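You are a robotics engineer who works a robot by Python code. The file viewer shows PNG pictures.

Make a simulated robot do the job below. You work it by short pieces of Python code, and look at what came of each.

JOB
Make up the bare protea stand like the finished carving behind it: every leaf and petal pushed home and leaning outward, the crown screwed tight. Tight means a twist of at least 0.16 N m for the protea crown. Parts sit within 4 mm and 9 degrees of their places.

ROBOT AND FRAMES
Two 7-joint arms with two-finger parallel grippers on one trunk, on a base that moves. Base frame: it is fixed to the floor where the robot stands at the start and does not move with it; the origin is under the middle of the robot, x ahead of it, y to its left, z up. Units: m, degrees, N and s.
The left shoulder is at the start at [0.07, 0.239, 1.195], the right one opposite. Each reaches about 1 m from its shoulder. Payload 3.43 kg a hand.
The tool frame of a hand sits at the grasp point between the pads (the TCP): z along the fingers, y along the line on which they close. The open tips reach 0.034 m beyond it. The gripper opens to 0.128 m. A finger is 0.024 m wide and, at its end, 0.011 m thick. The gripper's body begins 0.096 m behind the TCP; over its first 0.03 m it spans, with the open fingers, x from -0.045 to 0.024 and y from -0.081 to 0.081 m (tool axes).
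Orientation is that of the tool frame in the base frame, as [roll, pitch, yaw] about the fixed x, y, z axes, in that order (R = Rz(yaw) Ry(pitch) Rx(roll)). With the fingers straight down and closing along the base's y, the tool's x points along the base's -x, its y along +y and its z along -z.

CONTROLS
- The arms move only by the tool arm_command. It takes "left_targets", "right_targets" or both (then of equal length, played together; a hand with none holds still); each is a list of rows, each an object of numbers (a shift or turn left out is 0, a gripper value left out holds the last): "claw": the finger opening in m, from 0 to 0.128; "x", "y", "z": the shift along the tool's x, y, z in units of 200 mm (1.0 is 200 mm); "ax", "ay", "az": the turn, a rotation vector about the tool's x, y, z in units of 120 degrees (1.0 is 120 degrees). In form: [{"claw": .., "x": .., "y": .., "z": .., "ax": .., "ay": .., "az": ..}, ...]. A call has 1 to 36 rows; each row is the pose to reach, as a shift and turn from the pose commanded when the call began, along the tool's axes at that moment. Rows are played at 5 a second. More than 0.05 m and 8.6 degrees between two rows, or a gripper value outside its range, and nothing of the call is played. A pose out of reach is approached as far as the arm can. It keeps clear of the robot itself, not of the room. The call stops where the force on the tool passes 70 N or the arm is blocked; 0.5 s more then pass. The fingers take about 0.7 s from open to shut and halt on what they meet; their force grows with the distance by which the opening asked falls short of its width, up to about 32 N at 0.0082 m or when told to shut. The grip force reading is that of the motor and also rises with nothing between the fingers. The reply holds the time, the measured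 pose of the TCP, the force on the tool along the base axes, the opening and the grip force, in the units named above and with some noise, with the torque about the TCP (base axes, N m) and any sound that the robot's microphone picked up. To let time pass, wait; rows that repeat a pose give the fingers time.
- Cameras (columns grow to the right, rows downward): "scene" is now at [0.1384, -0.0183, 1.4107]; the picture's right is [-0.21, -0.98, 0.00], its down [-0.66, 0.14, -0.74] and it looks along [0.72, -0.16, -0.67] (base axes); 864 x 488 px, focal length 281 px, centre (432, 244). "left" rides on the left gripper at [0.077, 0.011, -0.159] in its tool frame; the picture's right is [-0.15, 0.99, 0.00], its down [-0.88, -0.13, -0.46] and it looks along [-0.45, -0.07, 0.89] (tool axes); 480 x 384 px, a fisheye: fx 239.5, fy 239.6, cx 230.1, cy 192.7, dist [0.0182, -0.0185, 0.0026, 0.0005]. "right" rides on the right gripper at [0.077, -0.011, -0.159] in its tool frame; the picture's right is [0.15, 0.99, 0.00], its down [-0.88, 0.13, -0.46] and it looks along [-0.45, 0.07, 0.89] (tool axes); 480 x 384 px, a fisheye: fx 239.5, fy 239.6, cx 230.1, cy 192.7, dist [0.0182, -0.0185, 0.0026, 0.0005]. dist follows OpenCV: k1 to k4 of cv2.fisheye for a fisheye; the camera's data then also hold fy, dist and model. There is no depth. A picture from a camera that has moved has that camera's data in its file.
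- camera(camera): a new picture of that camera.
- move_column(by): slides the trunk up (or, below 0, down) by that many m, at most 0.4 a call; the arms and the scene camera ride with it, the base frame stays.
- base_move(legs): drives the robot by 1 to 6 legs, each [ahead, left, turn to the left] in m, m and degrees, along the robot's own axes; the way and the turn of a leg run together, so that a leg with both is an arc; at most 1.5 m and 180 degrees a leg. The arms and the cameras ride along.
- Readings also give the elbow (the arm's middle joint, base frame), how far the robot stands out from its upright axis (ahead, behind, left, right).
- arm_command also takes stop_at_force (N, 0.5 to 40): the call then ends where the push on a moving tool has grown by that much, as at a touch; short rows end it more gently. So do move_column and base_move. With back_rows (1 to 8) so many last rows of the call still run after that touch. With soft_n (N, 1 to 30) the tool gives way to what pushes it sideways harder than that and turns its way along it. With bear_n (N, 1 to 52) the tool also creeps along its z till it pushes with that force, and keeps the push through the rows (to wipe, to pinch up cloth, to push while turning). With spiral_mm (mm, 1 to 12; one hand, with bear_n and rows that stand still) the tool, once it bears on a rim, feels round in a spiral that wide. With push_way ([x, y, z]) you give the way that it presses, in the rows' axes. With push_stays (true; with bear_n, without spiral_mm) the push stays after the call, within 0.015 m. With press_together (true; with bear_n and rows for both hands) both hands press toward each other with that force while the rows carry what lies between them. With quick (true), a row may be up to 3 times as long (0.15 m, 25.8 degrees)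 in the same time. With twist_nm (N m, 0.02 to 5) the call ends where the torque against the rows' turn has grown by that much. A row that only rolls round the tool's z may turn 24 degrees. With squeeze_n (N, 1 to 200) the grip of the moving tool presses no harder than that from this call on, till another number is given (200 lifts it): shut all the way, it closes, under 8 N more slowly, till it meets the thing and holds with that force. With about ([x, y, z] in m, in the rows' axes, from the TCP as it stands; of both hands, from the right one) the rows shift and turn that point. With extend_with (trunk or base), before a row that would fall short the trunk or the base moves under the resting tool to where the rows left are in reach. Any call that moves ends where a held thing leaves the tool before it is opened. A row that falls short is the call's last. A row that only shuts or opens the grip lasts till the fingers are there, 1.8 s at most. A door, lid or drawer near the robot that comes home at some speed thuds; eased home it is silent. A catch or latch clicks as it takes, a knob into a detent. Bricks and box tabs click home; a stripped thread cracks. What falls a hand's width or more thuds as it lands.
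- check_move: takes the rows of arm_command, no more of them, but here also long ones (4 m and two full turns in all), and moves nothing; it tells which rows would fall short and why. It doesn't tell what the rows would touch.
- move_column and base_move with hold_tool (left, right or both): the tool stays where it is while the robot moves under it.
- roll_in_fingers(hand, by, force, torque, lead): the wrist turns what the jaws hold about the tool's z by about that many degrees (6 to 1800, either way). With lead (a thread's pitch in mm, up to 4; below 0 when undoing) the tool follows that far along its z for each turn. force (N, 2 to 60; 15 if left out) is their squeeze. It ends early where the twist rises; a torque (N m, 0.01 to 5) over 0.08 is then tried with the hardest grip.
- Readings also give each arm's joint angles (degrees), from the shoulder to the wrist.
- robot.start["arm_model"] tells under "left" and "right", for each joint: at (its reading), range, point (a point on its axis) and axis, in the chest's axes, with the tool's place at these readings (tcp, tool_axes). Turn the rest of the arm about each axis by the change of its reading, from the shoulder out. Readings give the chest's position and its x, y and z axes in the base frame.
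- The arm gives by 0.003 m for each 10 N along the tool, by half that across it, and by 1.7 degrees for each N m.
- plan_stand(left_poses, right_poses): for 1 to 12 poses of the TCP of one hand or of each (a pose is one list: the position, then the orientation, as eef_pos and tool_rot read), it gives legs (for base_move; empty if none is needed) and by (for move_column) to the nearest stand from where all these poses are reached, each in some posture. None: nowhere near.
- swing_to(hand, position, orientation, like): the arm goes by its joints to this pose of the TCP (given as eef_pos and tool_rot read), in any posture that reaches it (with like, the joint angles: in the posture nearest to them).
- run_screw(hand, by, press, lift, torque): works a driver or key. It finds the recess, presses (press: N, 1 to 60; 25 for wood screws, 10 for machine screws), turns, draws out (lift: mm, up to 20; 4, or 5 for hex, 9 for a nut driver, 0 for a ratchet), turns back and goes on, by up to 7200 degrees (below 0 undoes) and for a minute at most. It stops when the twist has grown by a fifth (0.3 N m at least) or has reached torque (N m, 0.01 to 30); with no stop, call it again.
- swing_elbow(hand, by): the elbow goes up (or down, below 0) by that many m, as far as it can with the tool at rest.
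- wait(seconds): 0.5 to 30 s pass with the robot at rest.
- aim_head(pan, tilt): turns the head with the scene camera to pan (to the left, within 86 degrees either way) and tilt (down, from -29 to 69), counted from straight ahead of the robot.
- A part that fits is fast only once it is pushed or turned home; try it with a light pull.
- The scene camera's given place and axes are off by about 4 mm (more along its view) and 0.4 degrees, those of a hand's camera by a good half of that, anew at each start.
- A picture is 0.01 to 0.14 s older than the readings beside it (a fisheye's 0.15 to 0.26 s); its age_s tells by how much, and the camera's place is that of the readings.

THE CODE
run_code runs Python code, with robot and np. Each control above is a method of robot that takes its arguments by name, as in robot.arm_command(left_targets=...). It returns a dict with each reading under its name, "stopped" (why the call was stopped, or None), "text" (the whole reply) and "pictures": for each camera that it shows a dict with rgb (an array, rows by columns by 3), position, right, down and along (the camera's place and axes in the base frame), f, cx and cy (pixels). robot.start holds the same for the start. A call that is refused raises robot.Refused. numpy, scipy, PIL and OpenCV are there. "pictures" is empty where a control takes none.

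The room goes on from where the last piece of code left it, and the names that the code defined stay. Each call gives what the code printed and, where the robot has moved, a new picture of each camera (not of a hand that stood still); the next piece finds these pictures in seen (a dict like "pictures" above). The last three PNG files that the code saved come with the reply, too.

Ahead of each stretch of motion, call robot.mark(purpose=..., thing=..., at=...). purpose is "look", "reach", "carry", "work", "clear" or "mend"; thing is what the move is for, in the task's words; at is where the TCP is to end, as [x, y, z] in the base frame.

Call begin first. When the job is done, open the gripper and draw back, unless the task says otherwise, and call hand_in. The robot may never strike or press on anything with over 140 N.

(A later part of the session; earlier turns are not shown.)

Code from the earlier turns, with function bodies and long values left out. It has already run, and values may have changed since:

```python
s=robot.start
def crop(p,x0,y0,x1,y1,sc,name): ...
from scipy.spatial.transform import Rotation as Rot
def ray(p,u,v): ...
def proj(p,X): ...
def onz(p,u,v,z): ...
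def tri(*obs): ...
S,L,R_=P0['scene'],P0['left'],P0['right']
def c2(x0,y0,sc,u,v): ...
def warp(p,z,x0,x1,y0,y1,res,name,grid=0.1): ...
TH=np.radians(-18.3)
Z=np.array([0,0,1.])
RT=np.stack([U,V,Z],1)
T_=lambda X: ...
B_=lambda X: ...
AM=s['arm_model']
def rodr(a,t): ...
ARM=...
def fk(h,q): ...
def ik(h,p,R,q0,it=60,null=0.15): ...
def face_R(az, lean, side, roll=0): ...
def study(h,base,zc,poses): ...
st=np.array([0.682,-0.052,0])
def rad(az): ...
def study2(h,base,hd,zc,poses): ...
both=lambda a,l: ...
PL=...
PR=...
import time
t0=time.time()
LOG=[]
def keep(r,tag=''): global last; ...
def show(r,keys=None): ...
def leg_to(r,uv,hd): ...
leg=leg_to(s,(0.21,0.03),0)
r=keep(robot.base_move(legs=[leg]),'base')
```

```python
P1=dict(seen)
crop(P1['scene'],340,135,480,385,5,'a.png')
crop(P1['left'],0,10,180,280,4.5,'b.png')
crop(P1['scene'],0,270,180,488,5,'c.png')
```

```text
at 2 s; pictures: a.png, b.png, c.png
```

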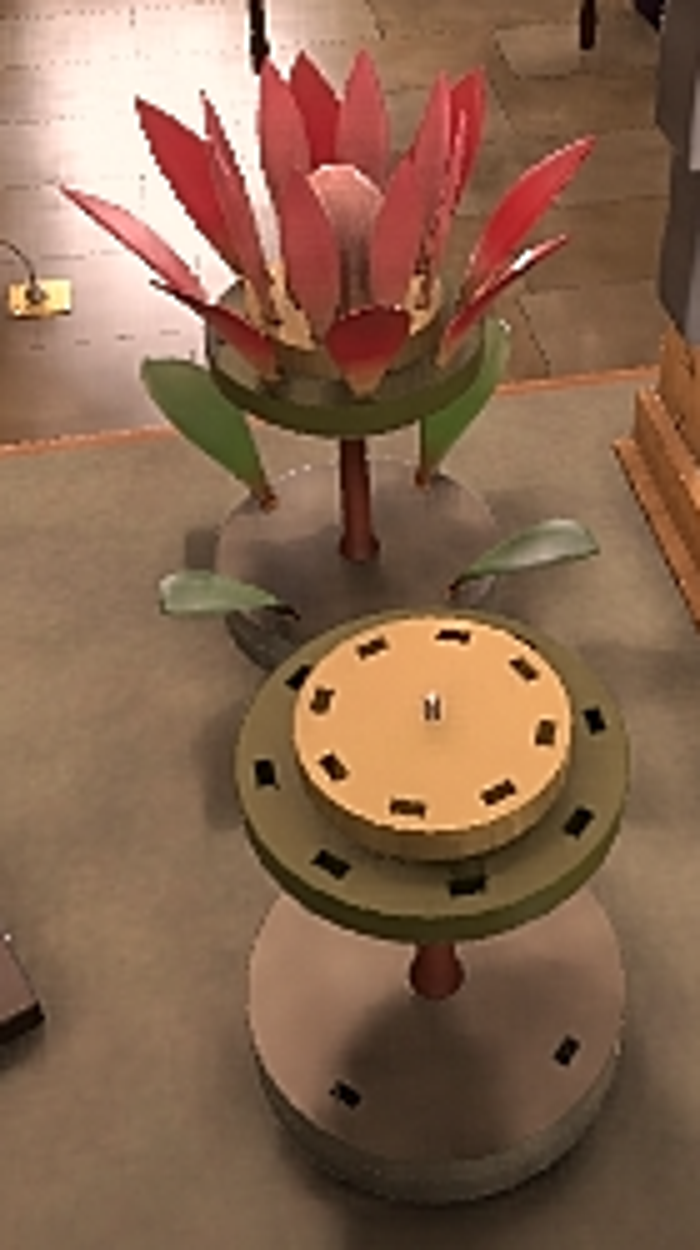

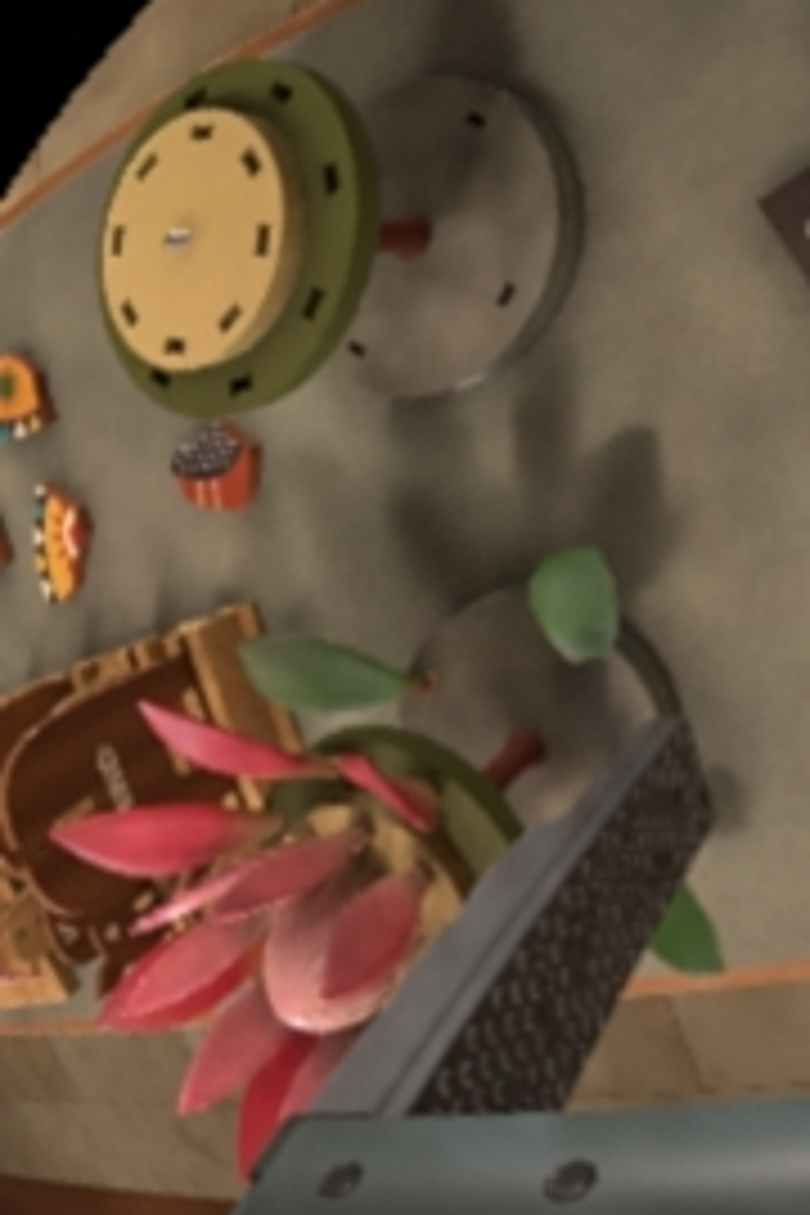

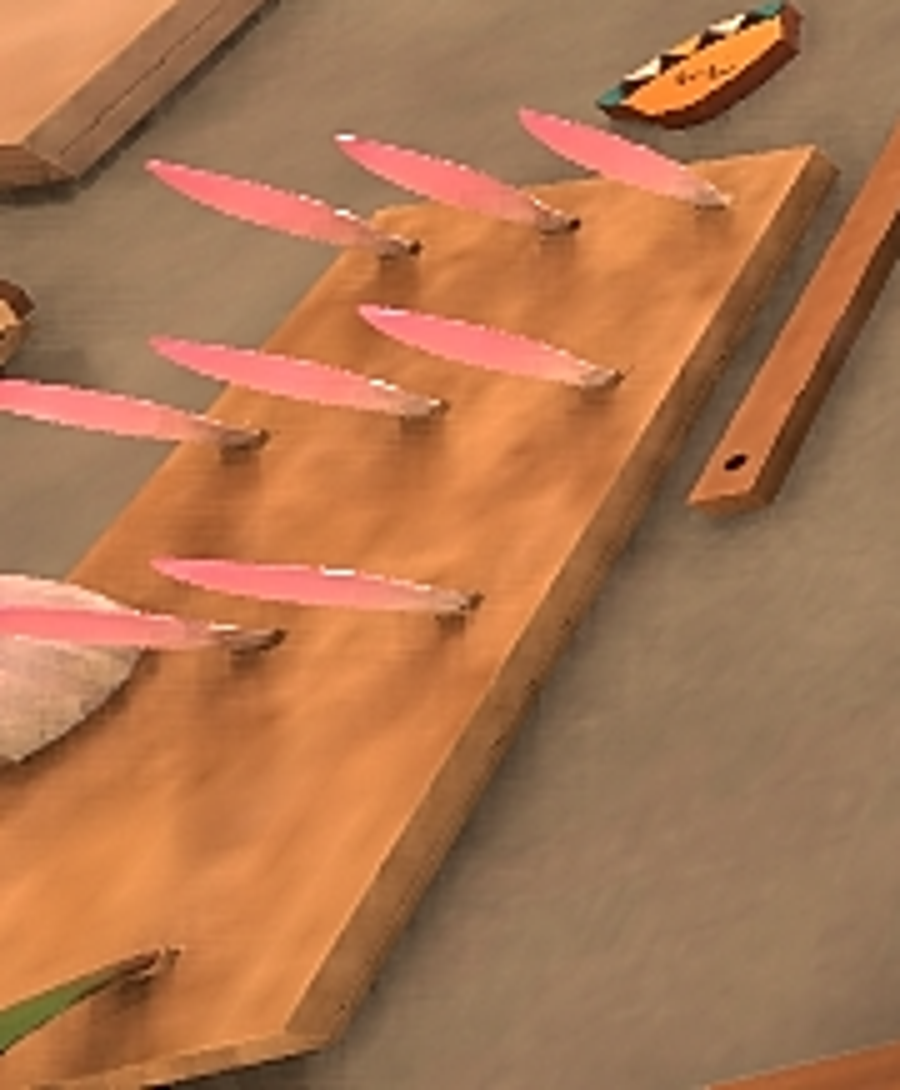

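```python
S1,L1,R1=P1['scene'],P1['left'],P1['right']
a=lambda u,v:(S1,*c2(340,135,5,u,v)); b=lambda u,v:(L1,*c2(0,10,4.5,u,v))
def tt(n,*o):
    X,e=tri(*o); print(n,T_(X),e); return T_(X)
inner=[tt('in',a(*p),b(*q)) for p,q in [((408,807),(202,131)),((498,792),(146,167)),((546,732),(117,240)),((524,668),(128,314)),((453,636),(175,345)),((372,646),(230,318)),((322,700),(263,240)),((333,767),(251,163))]]
outer=[tt('out',a(*p),b(*q)) for p,q in [((467,883),(196,98)),((331,863),(281,92)),((264,773),(331,178)),((298,677),(313,302))]]
tt('base',a(346,1094),b(476,119))
print(np.mean(inner,0))
tt('model stem',a(358,550),b(527,745))
tt('model leaf R tip',a(598,545),b(240,652)); tt('model leaf R foot',a(455,590),b(432,682))
tt('model leaf L tip',a(160,595),b(585,655))
tt('red near tip',a(370,312),b(140,703)); tt('red near foot',a(365,392),b(345,765))
tt('red nearright tip',a(567,237),b(52,833)); tt('red nearright foot',a(445,362),b(290,825))
tt('red nearleft tip',a(152,284),b(338,760))
tt('red right tip',a(592,139),b(100,1025))
tt('pink near-left tip',a(297,172),b(212,915))
tt('crown top',a(335,168),b(295,1000))
c=lambda u,v:(S1,*c2(0,270,5,u,v)); d=lambda u,v:(S,*c2(140,160,5,u,v))
for n,p,q in [('1a',(152,565),(486,335)),('2a',(360,311),(585,235)),('2b',(151,342),(481,226)),('3a',(520,111),(668,150)),('3b',(336,137),(571,142)),('3c',(147,163),(476,135))]: tt('pinktip'+n,c(*p),d(*q))
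for n,p,q in [('1a',(468,605),(590,440)),('1b',(270,640),(488,430)),('2a',(608,380),(672,345)),('2b',(434,408),(578,335)),('2c',(253,439),(484,325)),('3a',(718,202),(741,260)),('3b',(566,224),(655,250)),('3c',(407,247),(567,243))]: tt('pinkfoot'+n,c(*p),d(*q))
crop(L1,350,0,480,130,7,'a.png'); crop(R1,400,130,480,260,7,'b.png'); crop(S1,590,175,760,300,6,'c.png')
```

```text
in [ 0.6465 -0.0344  1.0213] [array([ 0.7, -0.9]), array([ 0.8, -0.8])]
in [ 0.6466 -0.0663  1.0211] [array([ 0.8, -1.1]), array([ 1., -1.])]
in [ 0.6687 -0.089   1.0213] [array([ 0.6, -0.9]), array([ 0.8, -0.8])]
in [ 0.7008 -0.0891  1.0215] [array([ 0.7, -0.9]), array([ 0.8, -0.9])]
in [ 0.7229 -0.0664  1.0212] [array([ 0.6, -0.8]), array([ 0.8, -0.8])]
in [ 0.7238 -0.0349  1.0215] [array([ 0.6, -0.7]), array([ 0.8, -0.8])]
in [ 0.7013 -0.0125  1.0209] [array([ 0.7, -0.8]), array([ 0.8, -0.8])]
in [ 0.6699 -0.0122  1.0208] [array([ 0.9, -1. ]), array([ 1., -1.])]
out [ 0.6232 -0.0498  1.0047] [array([ 0.7, -0.8]), array([ 0.7, -0.7])]
out [ 0.6414 -0.0062  1.0045] [array([ 0.8, -0.9]), array([ 0.9, -0.9])]
out [0.6855 0.0118 1.0046] [array([ 0.9, -0.9]), array([ 1., -1.])]
out [ 0.729  -0.0061  1.0054] [array([ 0.7, -0.8]), array([ 0.9, -0.8])]
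base [ 0.6367 -0.0021  0.8485] [array([ 0.7, -0.8]), array([ 0.7, -0.7])]
[ 0.6851 -0.0506  1.0212]
model stem [ 0.9661 -0.0601  0.8495] [array([ 0.3, -0.4]), array([ 0.4, -0.4])]
model leaf R tip [ 0.8619 -0.1716  0.9238] [array([ 0.2, -0.3]), array([ 0.2, -0.3])]
model leaf R foot [ 0.9197 -0.1084  0.8496] [array([ 0.2, -0.2]), array([ 0.2, -0.2])]
model leaf L tip [0.8973 0.0405 0.9166] [array([ 4.2, -5.4]), array([ 5.7, -6.5])]
red near tip [ 0.8422 -0.058   1.0958] [array([ 0.8, -1.6]), array([ 1.5, -1.8])]
red near foot [ 0.9107 -0.0612  1.002 ] [array([-0. ,  0.1]), array([-0.1,  0.1])]
red nearright tip [ 0.8807 -0.1511  1.0946] [array([ 0.2, -0.4]), array([ 0.3, -0.4])]
red nearright foot [ 0.9318 -0.1064  1.0003] [array([ 0.3, -0.5]), array([ 0.4, -0.5])]
red nearleft tip [0.876  0.0273 1.1004] [array([ 1. , -1.8]), array([ 2. , -2.4])]
red right tip [ 0.9699 -0.1887  1.0942] [array([ 0.1, -0.4]), array([ 0.2, -0.4])]
pink near-left tip [ 0.9122 -0.038   1.1227] [array([ 0.2, -0.6]), array([ 0.5, -0.7])]
crown top [ 0.9696 -0.0599  1.09  ] [array([-0.3,  0.7]), array([-0.7,  0.9])]
pinktip1a [0.6798 0.6203 0.9278] [array([0.2, 0. ]), array([-0.1, -0.1])]
pinktip2a [0.7737 0.618  0.929 ] [array([-0., -0.]), array([ 0., -0.])]
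pinktip2b [0.7746 0.6839 0.9299] [array([-0.2, -0. ]), array([0.1, 0. ])]
pinktip3a [0.8731 0.6212 0.9267] [array([-0.1, -0. ]), array([ 0., -0.])]
pinktip3b [0.8706 0.6846 0.9299] [array([-0.2, -0.1]), array([0.1, 0.1])]
pinktip3c [0.8704 0.7494 0.9312] [array([-0.3, -0.1]), array([0.1, 0.1])]
pinkfoot1a [0.7068 0.6209 0.8227] [array([-0.9, -0.1]), array([0.4, 0.2])]
pinkfoot1b [0.7083 0.6878 0.8229] [array([-1.2, -0.1]), array([0.5, 0.3])]
pinkfoot2a [0.8086 0.6276 0.8155] [array([-0., -0.]), array([ 0., -0.])]
pinkfoot2b [0.8067 0.6906 0.8199] [array([-0.3, -0.1]), array([0.1, 0.1])]
pinkfoot2c [0.8032 0.7517 0.8255] [array([-0.8, -0.1]), array([0.3, 0.2])]
pinkfoot3a [0.9038 0.6269 0.8172] [array([0.1, 0. ]), array([-0.1, -0.1])]
pinkfoot3b [0.899  0.6856 0.8245] [array([-0.2, -0.1]), array([0.1, 0.1])]
pinkfoot3c [0.9018 0.7541 0.8233] [array([-0.4, -0.1]), array([0.2, 0.1])]
at 2 s; pictures: a.png, b.png, c.png
```

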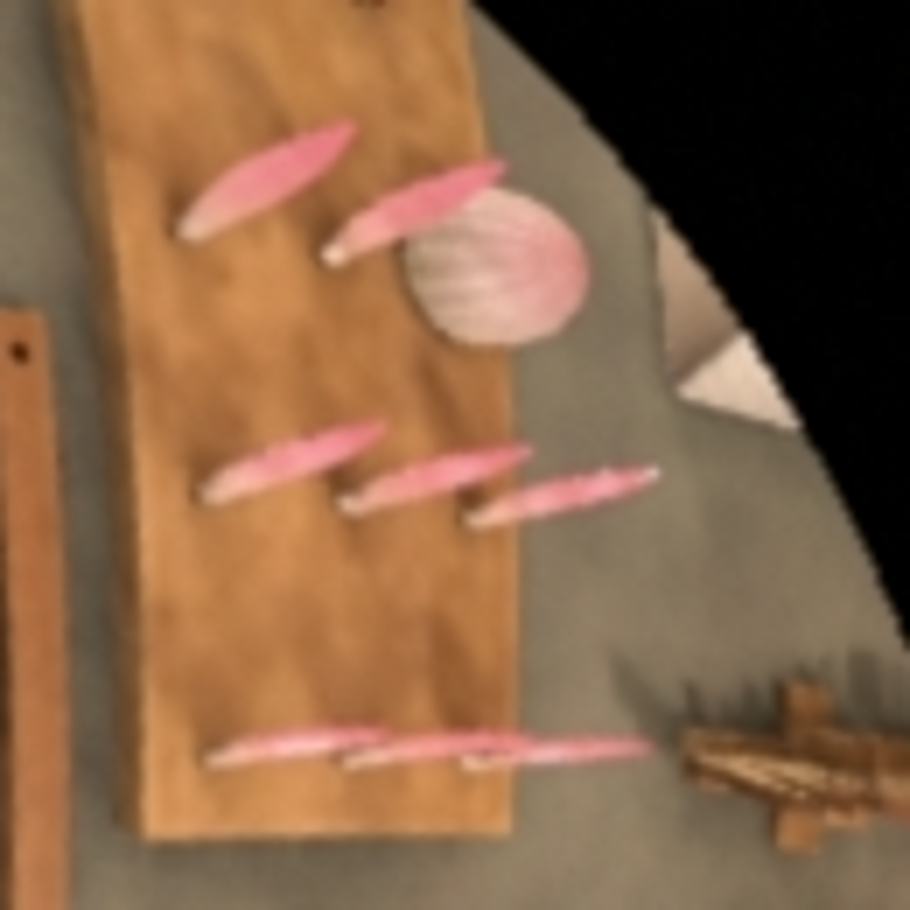

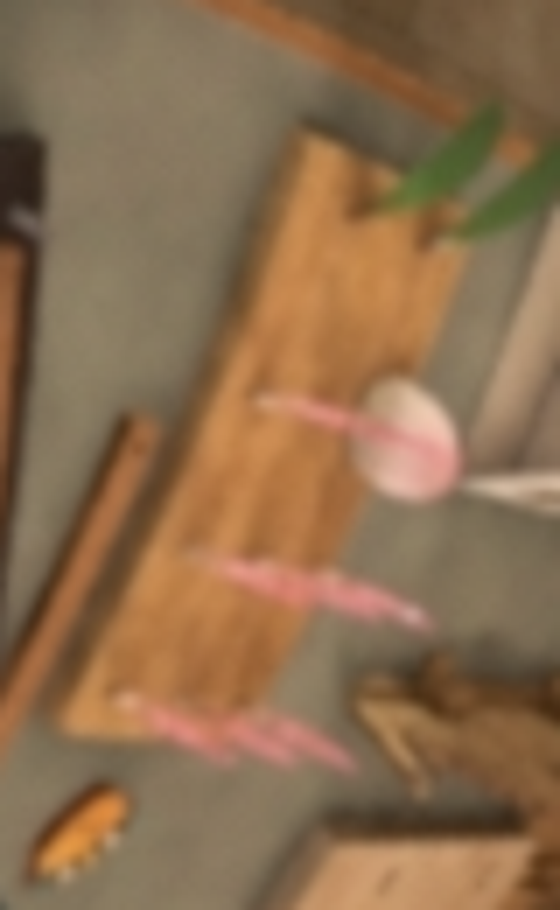

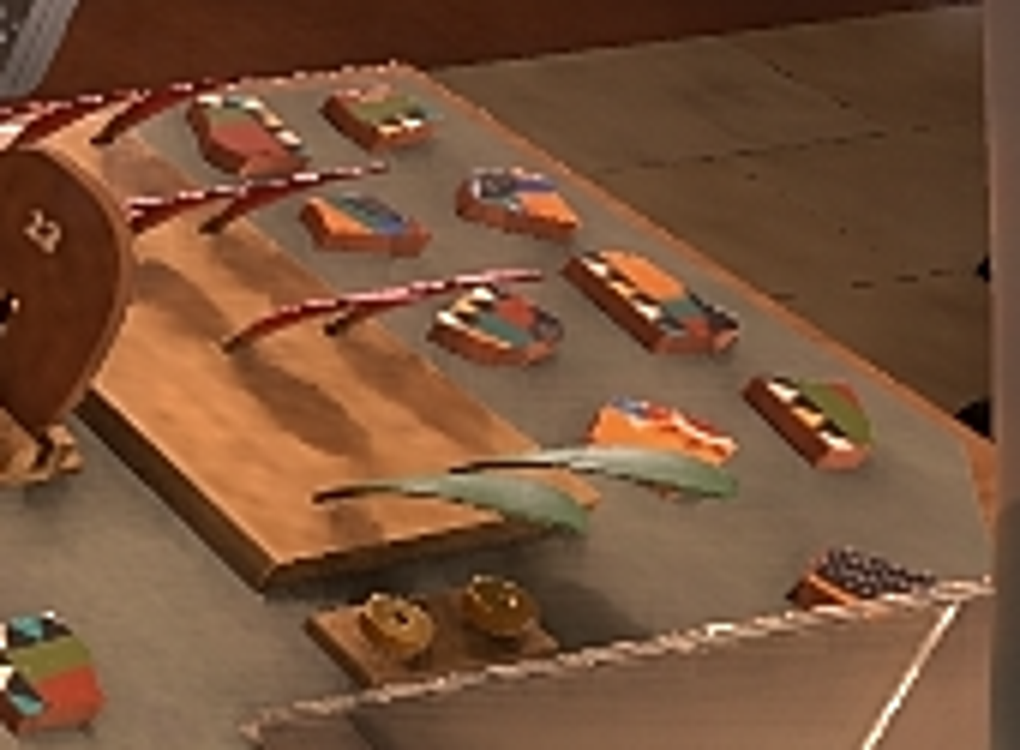

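```python
from scipy.spatial.transform import Slerp
from scipy.ndimage import gaussian_filter1d
def pose(r,h):   # table frame
    return T_(r[h+'_eef_pos']), RT.T@Rot.from_euler('xyz',r[h+'_tool_rot'],degrees=True).as_matrix()
def ang(A,B): return np.degrees(np.linalg.norm(Rot.from_matrix(A.T@B).as_rotvec()))
def plan(start,wps,vp=0.044,vr=7.6,blend=0.7,ease=1.5,claw0=None):
    # wps: (p,R,claw[,speed factor]); gives poses per row
    ps=[np.array(start[0],float)]; Rs=[start[1]]; cs=[claw0]; ts=[0.]
    for w in wps:
        p,R,c=w[:3]; f=w[3] if len(w)>3 else 1
        R=Rs[-1] if R is None else R; p=ps[-1] if p is None else np.array(p,float); c=cs[-1] if c is None else c
        ts.append(ts[-1]+max(np.linalg.norm(p-ps[-1])/vp,ang(Rs[-1],R)/vr,1e-3)/f); ps.append(p); Rs.append(R); cs.append(c)
    T=ts[-1]; dt=0.02; n=int(np.ceil(T/dt))+1; t=np.linspace(0,T,n)
    P=np.stack([np.interp(t,ts,np.array(ps)[:,i]) for i in range(3)],1)
    Q=Slerp(ts,Rot.from_matrix(np.array(Rs)))(t).as_quat()
    for i in range(1,n):
        if Q[i]@Q[i-1]<0: Q[i]*=-1
    C=np.interp(t,ts,cs)
    A=np.c_[P,Q,C]; sg=max(blend/dt,1); k=min(int(4*sg),n-1)
    if len(wps)>1 and k>1:
        Ap=np.r_[2*A[0]-A[k:0:-1],A,2*A[-1]-A[-2:-k-2:-1]]
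        A2=gaussian_filter1d(Ap,min(sg,k/4),axis=0)[k:k+n]; A2[0]=A[0]; A2[-1]=A[-1]; A=A2
    e=min(ease,T); N=max(1,int(np.ceil(T+e-1e-6))); tau=np.arange(1,N+1)/N*(T+e)
    u=np.where(tau<e,tau**2/(2*max(e,1e-9)),np.where(tau>T,T-(T+e-tau)**2/(2*max(e,1e-9)),tau-e/2))
    B=np.stack([np.interp(u,t,A[:,i]) for i in range(8)],1)
    return [(b[:3],Rot.from_quat(b[3:7]).as_matrix(),float(np.clip(b[7],0,0.128))) for b in B]
def rows_of(start,path,claw=True):
    p0,R0=start; out=[]
    for p,R,c in path:
        d=R0.T@(p-p0)/0.2; w=np.degrees(Rot.from_matrix(R0.T@R).as_rotvec())/120
        row=dict(x=float(d[0]),y=float(d[1]),z=float(d[2]),ax=float(w[0]),ay=float(w[1]),az=float(w[2]))
        if claw and c is not None: row['claw']=round(c,4)
        out.append(row)
    return out
CLAW={'left':0.128,'right':0.128}
def check(h,path,start=None):
    return robot.check_move(**{h+'_targets':rows_of(start or pose(last,h),path)})['text']
def run(h,path,tag='',start=None,**kw):
    rows=rows_of(start or pose(last,h),path)
    r=robot.arm_command(**{h+'_targets':rows},**kw); keep(r,tag)
    if path[-1][2] is not None: CLAW[h]=path[-1][2]
    p,R=pose(r,h)
    print(tag,'| stopped:',r['stopped'],'| p',p,'err mm',np.round((p-path[-1][0])*1000,1),'deg %.1f'%ang(R,path[-1][1]),'| F',T_(r[h+'_force']),'| w',r[h+'_grip_width'],r[h+'_grasp_force'],'| q',r[h+'_joint angles'])
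    return r
def mk(h,wps,**kw): return plan(pose(last,h),wps,claw0=CLAW[h],**kw)
def mark(purpose,thing,p): robot.mark(purpose=purpose,thing=thing,at=[round(float(x),4) for x in B_(p)])
Rl=face_R(180,20,1,roll=25); print(Rl)
for roll in (-25,25): print(face_R(180,20,1,roll=roll)[:,2])
path=mk('left',[((0.54,0.57,1.01),face_R(180,20,1,roll=-25),0.05)]); print(len(path)); print(check('left',path))
x=robot.camera(camera='left'); print(x.keys(), x['text'])
```

```text
[[-0.1445 -0.9397  0.31  ]
 [-0.9063  0.     -0.4226]
 [ 0.3971 -0.342  -0.8517]]
[ 0.31    0.4226 -0.8517]
[ 0.31   -0.4226 -0.8517]
15
left hand would fall short: row 12, 13, 14, 15 (row 12: joint 4 at its end (1 is at the shoulder); short by 0.037 m and 7.0 degrees; the last pose is in reach with the trunk moved by -0.15 m; with extend_with the robot looks for a place from which the rows are in reach)
dict_keys(['stopped', 'text', 'taken', 'pictures']) taken
at 2 s; pictures: scene
```

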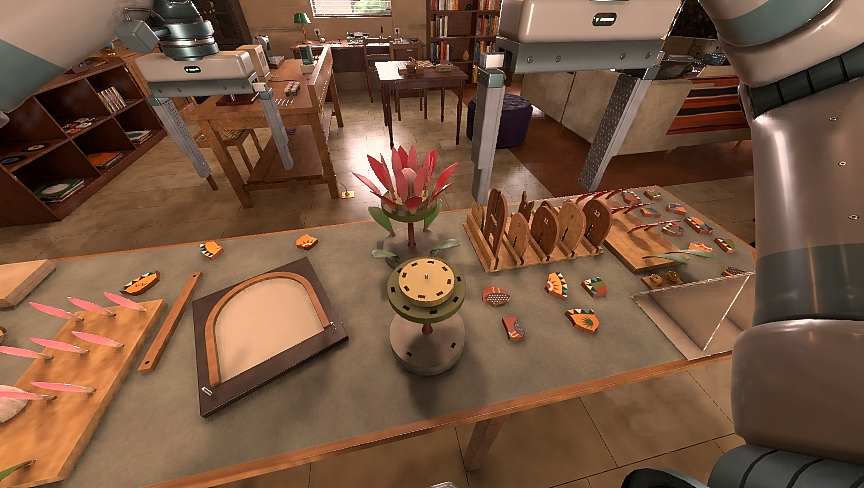

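```python
st=np.array([0.685,-0.0506,0])
def chest(r):
    return T_(r['chest position']), RT.T@np.array(r['chest axes']).T
def follow(h,q,path,C,it=6):
    cp,cR=C; qs=[];es=[];ms=[]
    for p,R,c in path:
        q,e,mg=ik(h,cR.T@(p-cp),cR.T@R,q,it=it+8,null=0.1); qs.append(q); es.append(e); ms.append(mg)
    return np.array(qs),max(es),min(ms)
cp,cR=chest(last); print(cp)
def best_ik(h,p,R,C):
    b=None
    for q7 in (-90,90):
        q,e,mg=ik(h,C[1].T@(p-C[0]),C[1].T@R,np.r_[ARM[h]['at'][:6],q7],it=45)
        sc=mg if e<0.002 else -e*1000
        if b is None or sc>b[0]: b=(sc,q)
    return b
for dz in (0.1,0.2):
  C=(cp+[0,0,dz],cR)
  for side in (1,-1):
    for roll in (-60,-40,-20,0,20,40):
        o=[]
        for f,az in [((0.589,0.633,0.835),180),((0.589,0.71,0.835),180),(st+rad(45)*0.068+[0,0,0.86],45),(st+rad(135)*0.068+[0,0,0.86],135)]:
            R=face_R(az,52,side,roll*side); p=np.array(f)+rad(az)*0.06+[0,0,0.06]
            sc,q=best_ik('left',p,R,C); o.append((int(sc),int(q[5]),int(q[6])))
        print(dz,side,roll,o)
```

```text
[0.2186 0.0311 1.1947]
0.1 1 -60 [(14, -95, 156), (12, -102, -157), (36, -1, 54), (22, -89, 117)]
0.1 1 -40 [(10, -90, -157), (19, -76, -152), (45, -41, 7), (10, -86, 110)]
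0.1 1 -20 [(14, -61, -145), (24, -49, -135), (48, -66, 2), (1, -88, 117)]
0.1 1 0 [(24, -31, -120), (15, 11, 95), (28, -86, -3), (-5, -82, -159)]
0.1 1 20 [(10, 41, -146), (14, -54, 27), (9, -105, -14), (5, -49, 115)]
0.1 1 40 [(9, 73, -155), (10, -85, 19), (-63, -115, -40), (17, -21, 87)]
0.1 -1 -60 [(0, -115, 16), (13, -101, 21), (36, -1, -106), (-106, -115, 68)]
0.1 -1 -40 [(10, -90, 22), (19, -76, 27), (9, -20, 162), (10, -100, -59)]
0.1 -1 -20 [(14, -59, 31), (24, -46, 40), (2, -48, 169), (1, -98, -41)]
0.1 -1 0 [(9, -11, 26), (13, 7, -73), (2, -76, 169), (-5, -74, -18)]
0.1 -1 20 [(13, 23, -27), (33, 41, -44), (9, -101, 162), (5, -45, -53)]
0.1 -1 40 [(45, 56, -36), (45, 69, -31), (-62, -115, 139), (17, -32, -97)]
0.2 1 -60 [(18, -76, 153), (15, -99, -148), (50, -23, -11), (25, -84, 134)]
0.2 1 -40 [(21, -89, -150), (26, -77, -145), (54, -44, -7), (24, -79, 129)]
0.2 1 -20 [(27, -64, -140), (37, -55, -129), (48, -66, -9), (15, -70, 127)]
0.2 1 0 [(36, -45, -114), (32, -41, -95), (28, -86, -15), (13, -55, 120)]
0.2 1 20 [(50, 43, 107), (6, -62, 19), (-2, -109, -36), (19, -36, 107)]
0.2 1 40 [(5, 82, -162), (7, -93, 8), (-53, -115, -43), (31, -19, 61)]
0.2 -1 -60 [(5, -109, 21), (16, -98, 26), (50, 8, -103), (16, -98, -41)]
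0.2 -1 -40 [(25, -88, 27), (33, -77, 33), (13, -28, 158), (22, -92, -41)]
0.2 -1 -20 [(27, -64, 39), (37, -55, 50), (7, -54, 164), (15, -82, -33)]
0.2 -1 0 [(36, -45, 65), (0, 25, 36), (9, -80, 162), (13, -62, -17)]
0.2 -1 20 [(50, 43, -72), (4, -66, -159), (-2, -109, 143), (19, -33, -60)]
0.2 -1 40 [(28, 62, -46), (39, 75, -36), (-54, -115, 136), (31, -27, -118)]
at 2 s; pictures: none, as the robot has not moved
```

```python
mark('reach','working height for the leaves',pose(last,'left')[0])
r=keep(robot.move_column(by=0.2,hold_tool='left'),'column'); show(r)
```

```text
stopped: None
  time 6.1
  left_eef_pos [0.9068, -0.0512, 1.198]
  left_tool_rot [180.0, -0.2, 161.7]
  left_force [1.7, 0.5, -0.4]
  left_grip_width 0.128
  left_joint angles [89.0, 35.1, -81.6, 90.1, 89.0, -97.7, 54.8]
  right_eef_pos [0.5245, -0.3524, 1.4647]
  right_tool_rot [179.9, -0.1, 161.5]
  right_force [0.9, -0.1, 0.4]
  right_grip_width 0.128
  right_joint angles [112.8, 40.9, -61.7, 120.3, -49.9, 114.9, -86.8]
  robot x, y, heading [0.2091, -0.0354, -18.4]
  chest position [0.2162, -0.0385, 1.393]
  head pan, tilt [-12.3, 42.1]
at 6 s; pictures: scene, right
```

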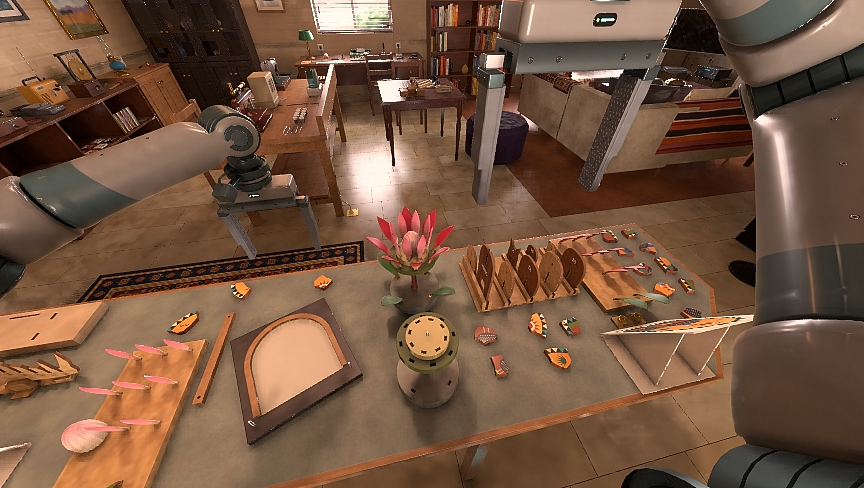

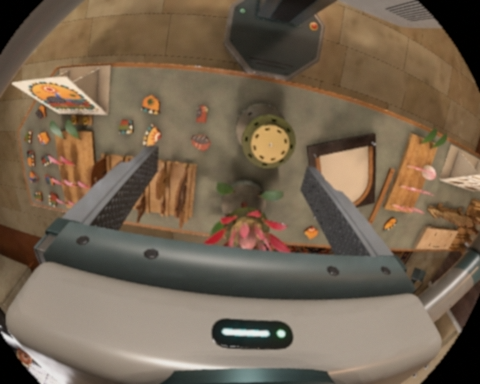

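```python
P2=dict(seen)
C=chest(last); q0=np.array(last['left_joint angles']); st0=pose(last,'left')
def chk(h,wps,start=None):
    return robot.check_move(**{h+'_targets':rows_of(start or pose(last,h),[(w[0],w[1],None) for w in wps])})['text']
def leafseq(f,az,roll,lean=52,side=1,way=-1):
    R=face_R(180,lean,side,roll*side); off=lambda a:rad(a)*0.06+np.array([0,0,0.06])
    p=np.array(f)+off(180); g=st+rad(az)*0.068+[0,0,0.85]+off(az)
    w=[(p-R[:,2]*0.08,R,.03),(p,R,.03),(p+[0,0,0.06],R,0)]
    for k in (1/3,2/3):
        a=180+(az-180)*k; w.append((p+(g-p)*k+[0,0,0.08],face_R(a,lean,side,roll*side),0))
    Rg=face_R(az,lean,side,roll*side)
    return w+[(g+[0,0,0.04],Rg,0),(g,Rg,0)]
for roll in (-40,-25,-10,0,15):
    w=leafseq((0.589,0.633,0.835),45,roll)
    path=plan(st0,w,claw0=0.1); qs,e,mg=follow('left',q0,path,C)
    print(roll,len(path),'e %.4f mg %.0f'%(e,mg),np.round(qs[-1]),chk('left',w))
crop(P2['right'],400,100,480,240,7,'a.png');crop(P2['right'],0,60,140,220,6,'b.png')
```

```text
-40 40 e 0.0484 mg 0 [  77.   26. -133.   85.   36.   26.   93.] left hand would fall short: row 1 (row 1: joint 4 at its end (1 is at the shoulder); short by 0.285 m and 59.0 degrees; another posture of the arm reaches the last pose; with extend_with the robot looks for a place from which the rows are in reach)
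-25 39 e 0.2232 mg 0 [  79.   21. -134.   76.    8.   37.  124.] left hand would fall short: row 1, 2, 3, 4, 5 (row 1: joint 7 at its end (1 is at the shoulder); short by 0.136 m and 25.0 degrees; another posture of the arm reaches the last pose; with extend_with the robot looks for a place from which the rows are in reach)
-10 38 e 0.1459 mg 0 [  76.   17. -125.   63.  -17.   55.  144.] left hand would fall short: row 1, 2, 3, 4, 5 (row 1: joint 3, 7 at its end (1 is at the shoulder); short by 0.072 m and 12.0 degrees; another posture of the arm reaches the last pose; with extend_with the robot looks for a place from which the rows are in reach)
0 38 e 0.0856 mg 0 [  73.   12. -121.   52.  -25.   70.  148.] left hand would fall short: row 1, 4, 5, 6, 7 (row 1: joint 3 at its end (1 is at the shoulder); short by 0.016 m and 3.0 degrees; another posture of the arm reaches the last pose; with extend_with the robot looks for a place from which the rows are in reach)
15 38 e 0.6276 mg 0 [ 170.  147. -147.  109.   77. -115.   21.] every row is in reach
at 6 s; pictures: scene, a.png, b.png
```

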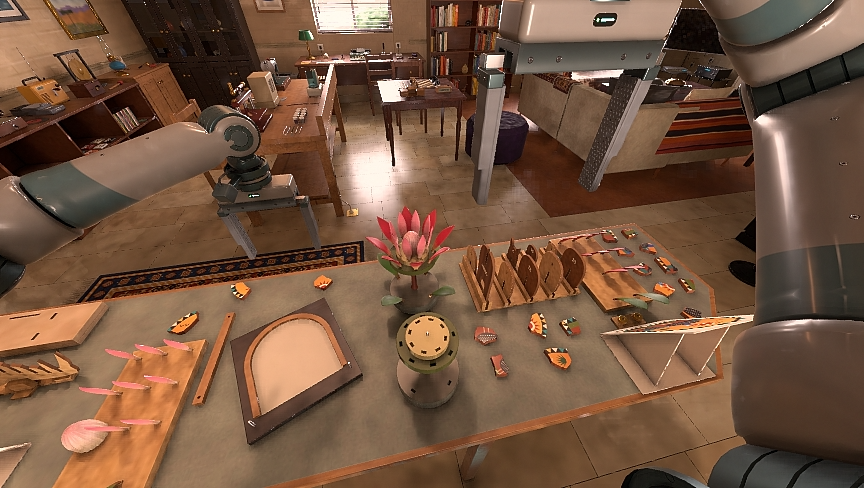

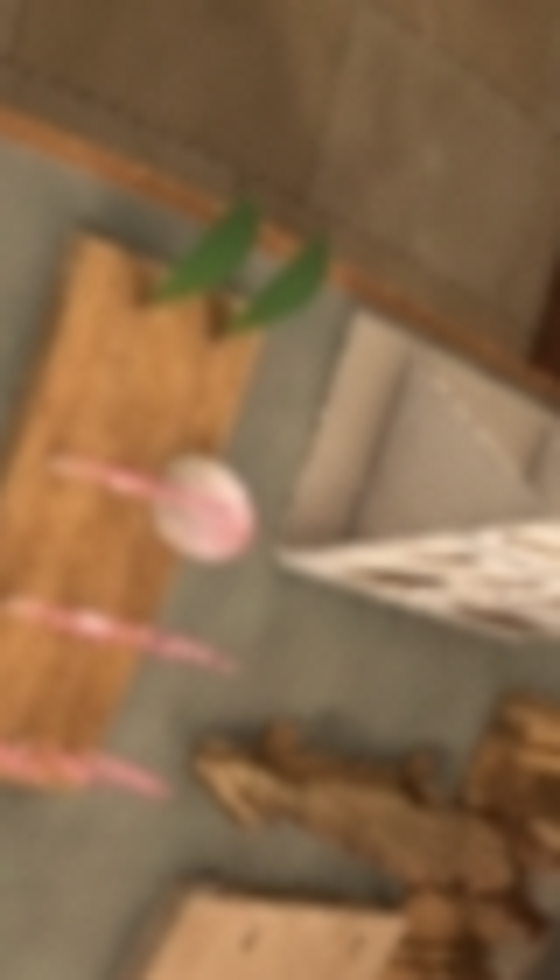

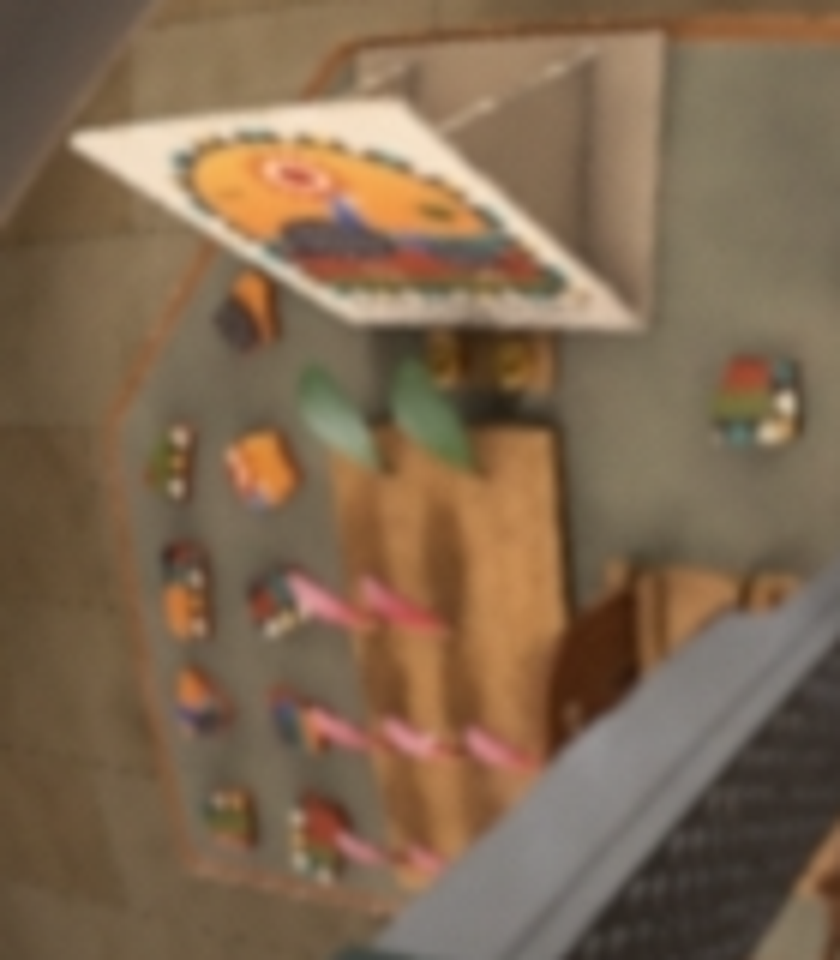

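```python
S2,R2=P2['scene'],P2['right']
e=lambda u,v:(R2,*c2(0,60,6,u,v))
crop(S2,540,215,770,400,5,'a.png'); crop(R1,0,55,140,250,5,'b.png')
print(T_(S2['position']),T_(R2['position']))
```

```text
[0.3523 0.0131 1.6101] [ 0.5319 -0.1813  1.6241]
at 6 s; pictures: a.png, b.png
```

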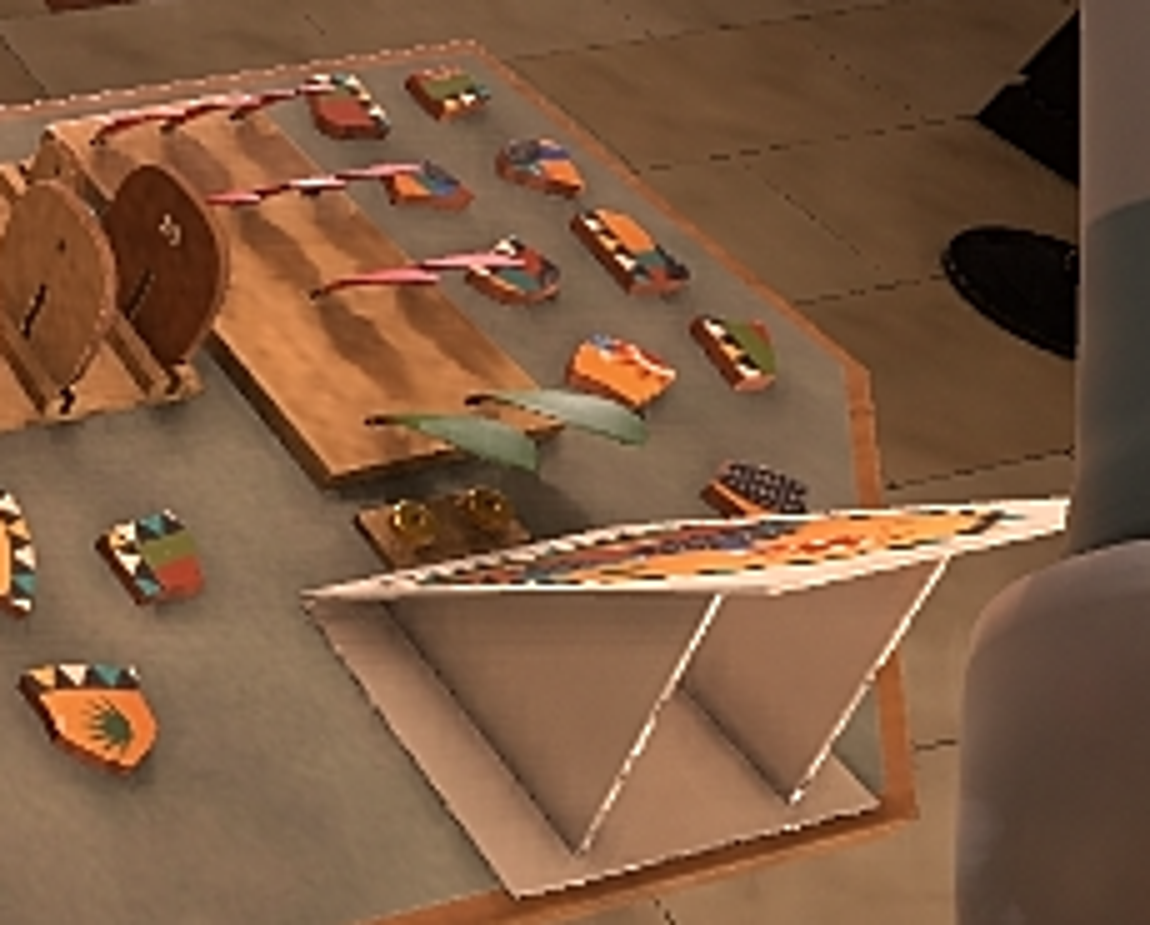

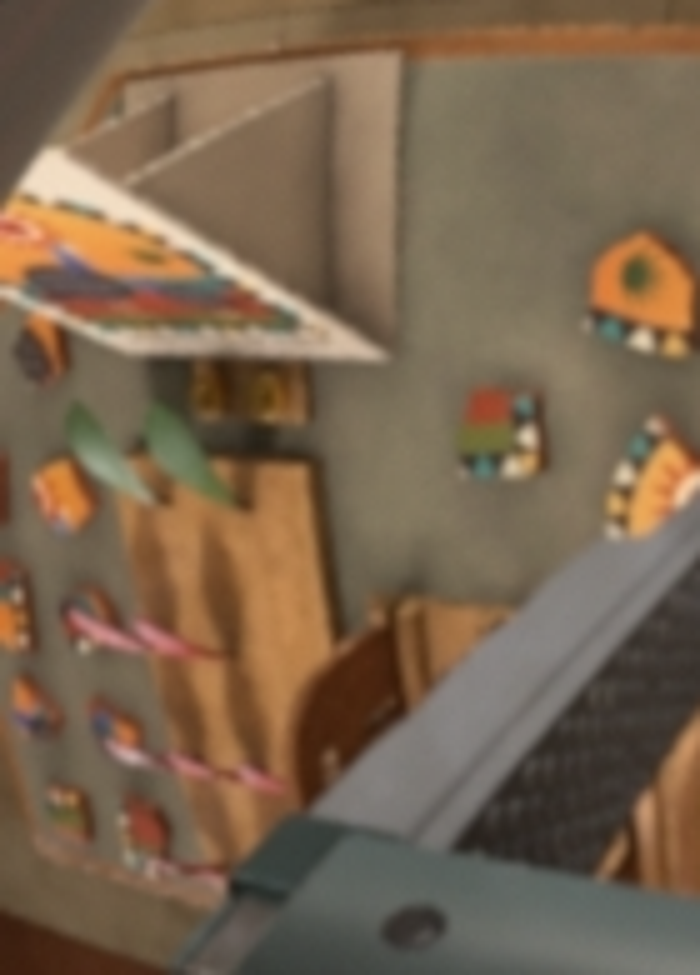

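```python
g=lambda u,v:(S2,*c2(540,215,5,u,v)); hh=lambda u,v:(R1,*c2(0,55,5,u,v))
tt('card bottom L',g(303,595),e(645,328),hh(392,358))
tt('card top L',g(775,592),e(402,98),hh(55,148))
tt('card bottom R',e(352,323),hh(128,355))
tt('card top R',g(1100,500),e(68,140))
tt('leafA foot',g(372,420),e(472,472),hh(240,505)); tt('leafA tip',g(533,470),e(408,358),hh(155,402))
tt('leafB foot',g(474,401),e(381,472),hh(158,503)); tt('leafB tip',g(645,440),e(308,366),hh(75,402))
tt('red1a foot',g(316,294),e(447,628),hh(225,657)); tt('red1a tip',g(440,276),e(362,580),hh(135,622))
tt('red1b tip',g(532,259),e(292,575),hh(68,612))
tt('disc top',g(158,167),(S1,*c2(590,175,6,45,155)))
print(T_(onz(S2,743,270,0.03)))
f=lambda u,v:(R2,*c2(400,100,7,u,v))
tt('Lleaf1 foot',f(152,298),(L,*c2(240,90,5,430,272)),d(440,570));tt('Lleaf2 foot',f(228,330),(L,*c2(240,90,5,568,312)),d(298,556))
tt('Lleaf1 tip',f(252,198),(L,*c2(240,90,5,545,122)),d(227,612));tt('Lleaf2 tip',f(325,230),(L,*c2(240,90,5,692,172)),d(72,597))
tt('Lcard bottom',f(277,557),(L,*c2(240,90,5,708,570)),d(200,408))
```

```text
card bottom L [ 0.6909 -0.6101  0.8049] [array([1.9, 0.4]), array([0.7, 0.6]), array([0.5, 0.1])]
card top L [ 0.5383 -0.5996  1.0743] [array([ 2.4, -0.7]), array([0.5, 0.4]), array([ 1.3, -0.5])]
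card bottom R [ 0.6891 -0.8446  0.8135] [array([0.1, 0.3]), array([-0.1, -0.3])]
card top R [ 0.5471 -0.8349  1.0554] [array([13.1, -1.1]), array([5.3, 2. ])]
leafA foot [ 0.7857 -0.7288  0.8281] [array([3.5, 0.3]), array([1.3, 0.9]), array([0.8, 0.4])]
leafA tip [ 0.6944 -0.7251  0.9018] [array([ 2.2, -0.1]), array([0.8, 0.7]), array([ 0.6, -0.3])]
leafB foot [ 0.7896 -0.8126  0.8245] [array([ 2.9, -0.4]), array([0.9, 0.5]), array([ 1.1, -0.1])]
leafB tip [ 0.6999 -0.8124  0.8965] [array([1.9, 0.3]), array([0.8, 0.2]), array([0.1, 0.5])]
red1a foot [ 0.8939 -0.7604  0.8336] [array([ 2.6, -0.3]), array([0.8, 0.6]), array([ 1.2, -0.1])]
red1a tip [ 0.8314 -0.7653  0.9153] [array([1.6, 0.4]), array([0.9, 0.8]), array([-0.1, -0. ])]
red1b tip [ 0.8247 -0.8186  0.9283] [array([0.4, 0. ]), array([0.1, 0.1]), array([0.1, 0. ])]
disc top [ 0.9405 -0.615   0.9434] [array([1.6, 0.7]), array([-1.8, -0.7])]
[ 1.2574 -2.6024  0.03  ]
Lleaf1 foot [0.5787 0.6266 0.849 ] [array([-0.8,  0.9]), array([-1.1, -1.7]), array([-2.6, -0.5])]
Lleaf2 foot [0.5794 0.7049 0.8512] [array([-0.7,  0.8]), array([-0.4, -1.9]), array([-1.9, -0.7])]
Lleaf1 tip [0.496  0.6341 0.9073] [array([0.6, 0.8]), array([-0. , -1.1]), array([1.2, 0.6])]
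Lleaf2 tip [0.4948 0.7095 0.91  ] [array([0.5, 1.1]), array([-0.2, -1.6]), array([1. , 0.7])]
Lcard bottom [0.7153 0.8905 0.8183] [array([-0.1,  0.2]), array([ 0.1, -0.6]), array([-0.2, -0.3])]
at 6 s; pictures: none, as the robot has not moved
```

```python
def all_ik(h,p,R,C,n=24,seed=0):
    rs=np.random.RandomState(seed); m=ARM[h]; out=[]
    for i in range(n):
        q0=np.r_[rs.uniform(30,110),rs.uniform(0,70),rs.uniform(-120,-20),rs.uniform(60,130),rs.uniform(-150,150),rs.uniform(-100,100),rs.uniform(-150,150)]
        q,e,mg=ik(h,C[1].T@(p-C[0]),C[1].T@R,q0,it=60)
        if e<0.002 and not any(np.abs(q-o[0]).max()<25 for o in out): out.append((q,mg))
    return sorted(out,key=lambda o:-o[1])
for roll in (-45,-30):
    w=leafseq((0.589,0.633,0.835),45,roll)
    for q,mg in all_ik('left',w[0][0],w[0][1],C)[:5]:
        path=plan(w[0][:2],w[1:],claw0=0.1); qs,e,m2=follow('left',q,path,C)
        el=C[0]+C[1]@fk('left',q)[2][3]
        print(roll,np.round(q),int(mg),'elbow',np.round(el,2),'-> e %.4f mg %.0f'%(e,m2),np.round(qs[-1]))
```

```text
-45 [-44.  53. -16. 130. 139.  85.  -8.] 14 elbow [0.12 0.61 1.18] -> e 0.0000 mg 8 [ 44.  35. -78.  87. 121. -29. -18.]
-45 [-44.  15.  15. 130. -38. -53. 133.] 14 elbow [0.02 0.39 1.08] -> e 0.0000 mg 9 [  74.   28. -130.   87.   44.   23.   82.]
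-45 [-32. -10.  36. 130. -15. -37.  91.] 12 elbow [0.08 0.22 1.02] -> e 0.0000 mg 9 [ 35.  32. -63.  87. 106. -38. -10.]
-45 [-11.  72. -63. 130. 147. 103.  15.] 12 elbow [0.27 0.67 1.23] -> e 0.0000 mg 9 [ 44.  35. -78.  87. 120. -29. -17.]
-45 [  17.   73.  -97.  130.  -28. -108. -156.] 6 elbow [0.32 0.67 1.24] -> e 0.0376 mg 0 [  75.   27. -133.   87. -130.  -25. -102.]
-30 [  3.  84. -88. 130. 141.  87.  30.] 13 elbow [0.29 0.69 1.32] -> e 0.0000 mg 4 [ 50.  31. -79.  79. 119. -47. -14.]
-30 [-21.  84. -61. 130. 140.  85.  28.] 13 elbow [0.27 0.69 1.32] -> e 0.0000 mg 2 [ 50.  31. -80.  79. 119. -47. -14.]
-30 [ -24.   84.  -59.  130.  -40.  -85. -152.] 13 elbow [0.27 0.69 1.32] -> e 0.0784 mg 0 [  32.   22.  -45.   79.  -88.   68. -172.]
-30 [   9.   84.  -94.  130.  -39.  -87. -149.] 13 elbow [0.29 0.69 1.32] -> e 0.0784 mg 0 [  32.   22.  -45.   79.  -88.   68. -172.]
-30 [-52.  18.  26. 130. -10. -39. 121.] 13 elbow [-0.02  0.42  1.12] -> e 0.0000 mg 11 [ 37.  26. -55.  79.  99. -62.  -8.]
at 6 s; pictures: none, as the robot has not moved
```

```python
import re
def short(t): return 'OK' if 'every row' in t else re.sub(r'; (another|the last|with ext).*','',t.replace('hand would fall short: ','').replace(' (1 is at the shoulder)',''))[:110]
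for f,az in [((0.585,0.633,0.835),45),((0.585,0.633,0.835),135),((0.585,0.71,0.835),135)]:
  for roll in (-45,-30,-15,0,15):
    w=leafseq(f,az,roll,lean=48)
    R=w[0][1]; Rm=Slerp([0,1],Rot.from_matrix([st0[1],R]))([0.5]).as_matrix()[0]
    via=(np.array([0.70,0.52,1.05]),Rm)
    print(f[1],az,roll,short(chk('left',[via]+w)))
```

```text
0.633 45 -45 OK
0.633 45 -30 left row 2, 3, 4, 5, 6 (row 2: joint 7 at its end; short by 0.105 m and 23.0 degrees
0.633 45 -15 left row 2, 3, 4, 5 (row 2: joint 3, 7 at its end; short by 0.054 m and 11.0 degrees
0.633 45 0 left row 5, 6, 7, 8 (row 5: joint 2, 3 at its end; short by 0.038 m and 7.0 degrees
0.633 45 15 left row 5, 6, 7, 8 (row 5: joint 2, 3 at its end; short by 0.03 m and 6.0 degrees
0.633 135 -45 OK
0.633 135 -30 left row 2, 3, 4, 5, 6, 7, 8 (row 2: joint 7 at its end; short by 0.105 m and 23.0 degrees
0.633 135 -15 left row 2, 3, 4, 5, 6, 7, 8 (row 2: joint 3, 7 at its end; short by 0.054 m and 11.0 degrees
0.633 135 0 left row 5, 6, 7, 8 (row 5: joint 2, 3 at its end; short by 0.072 m and 5.0 degrees
0.633 135 15 left row 5, 6, 7, 8 (row 5: joint 2, 3 at its end; short by 0.011 m and 1.0 degrees
0.71 135 -45 OK
0.71 135 -30 left row 2, 3, 4, 5, 6, 7, 8 (row 2: joint 3, 7 at its end; short by 0.085 m and 16.0 degrees
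0.71 135 -15 left row 5, 6, 7, 8 (row 5: joint 2, 3 at its end; short by 0.091 m and 6.0 degrees
0.71 135 0 left row 6, 7 (row 6: joint 4 at its end; short by 0.068 m and 4.0 degrees
0.71 135 15 left row 6, 7, 8 (row 6: joint 2, 3 at its end; short by 0.176 m and 12.0 degrees
at 6 s; pictures: scene
```

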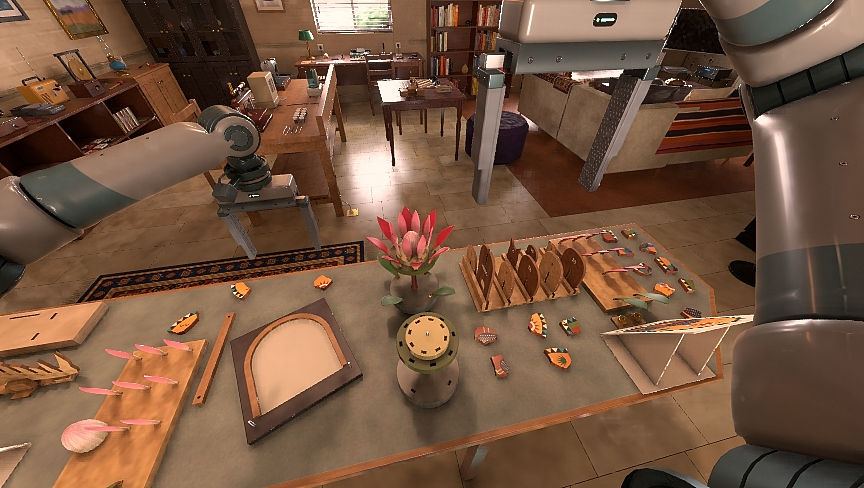

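```python
w=leafseq((0.585,0.633,0.835),45,-45,lean=48)
R=w[0][1]; Rm=Slerp([0,1],Rot.from_matrix([st0[1],R]))([0.5]).as_matrix()[0]
pre=w[1][0]-R[:,2]*0.085
path=mk('left',[(np.array([0.70,0.52,1.05]),Rm,0.07),(pre,R,0.04)])
print(len(path),pre); t=check('left',path); print(t)
if 'every row' in t:
    mark('reach','first leaf',pre); r=run('left',path,'pre leaf1'); print(T_(r['left_elbow']))
```

```text
18 [0.4803 0.5729 0.9352]
every row is in reach
pre leaf1 | stopped: None | p [0.4798 0.5726 0.9359] err mm [-0.6 -0.3  0.7] deg 0.2 | F [ 0.4426 -0.0643 -0.6   ] | w 0.0401 0.1 | q [-42.1, 58.1, -20.6, 132.2, -36.9, -90.4, 172.4]
[0.1486 0.6293 1.1986]
at 13 s; pictures: scene, left
```

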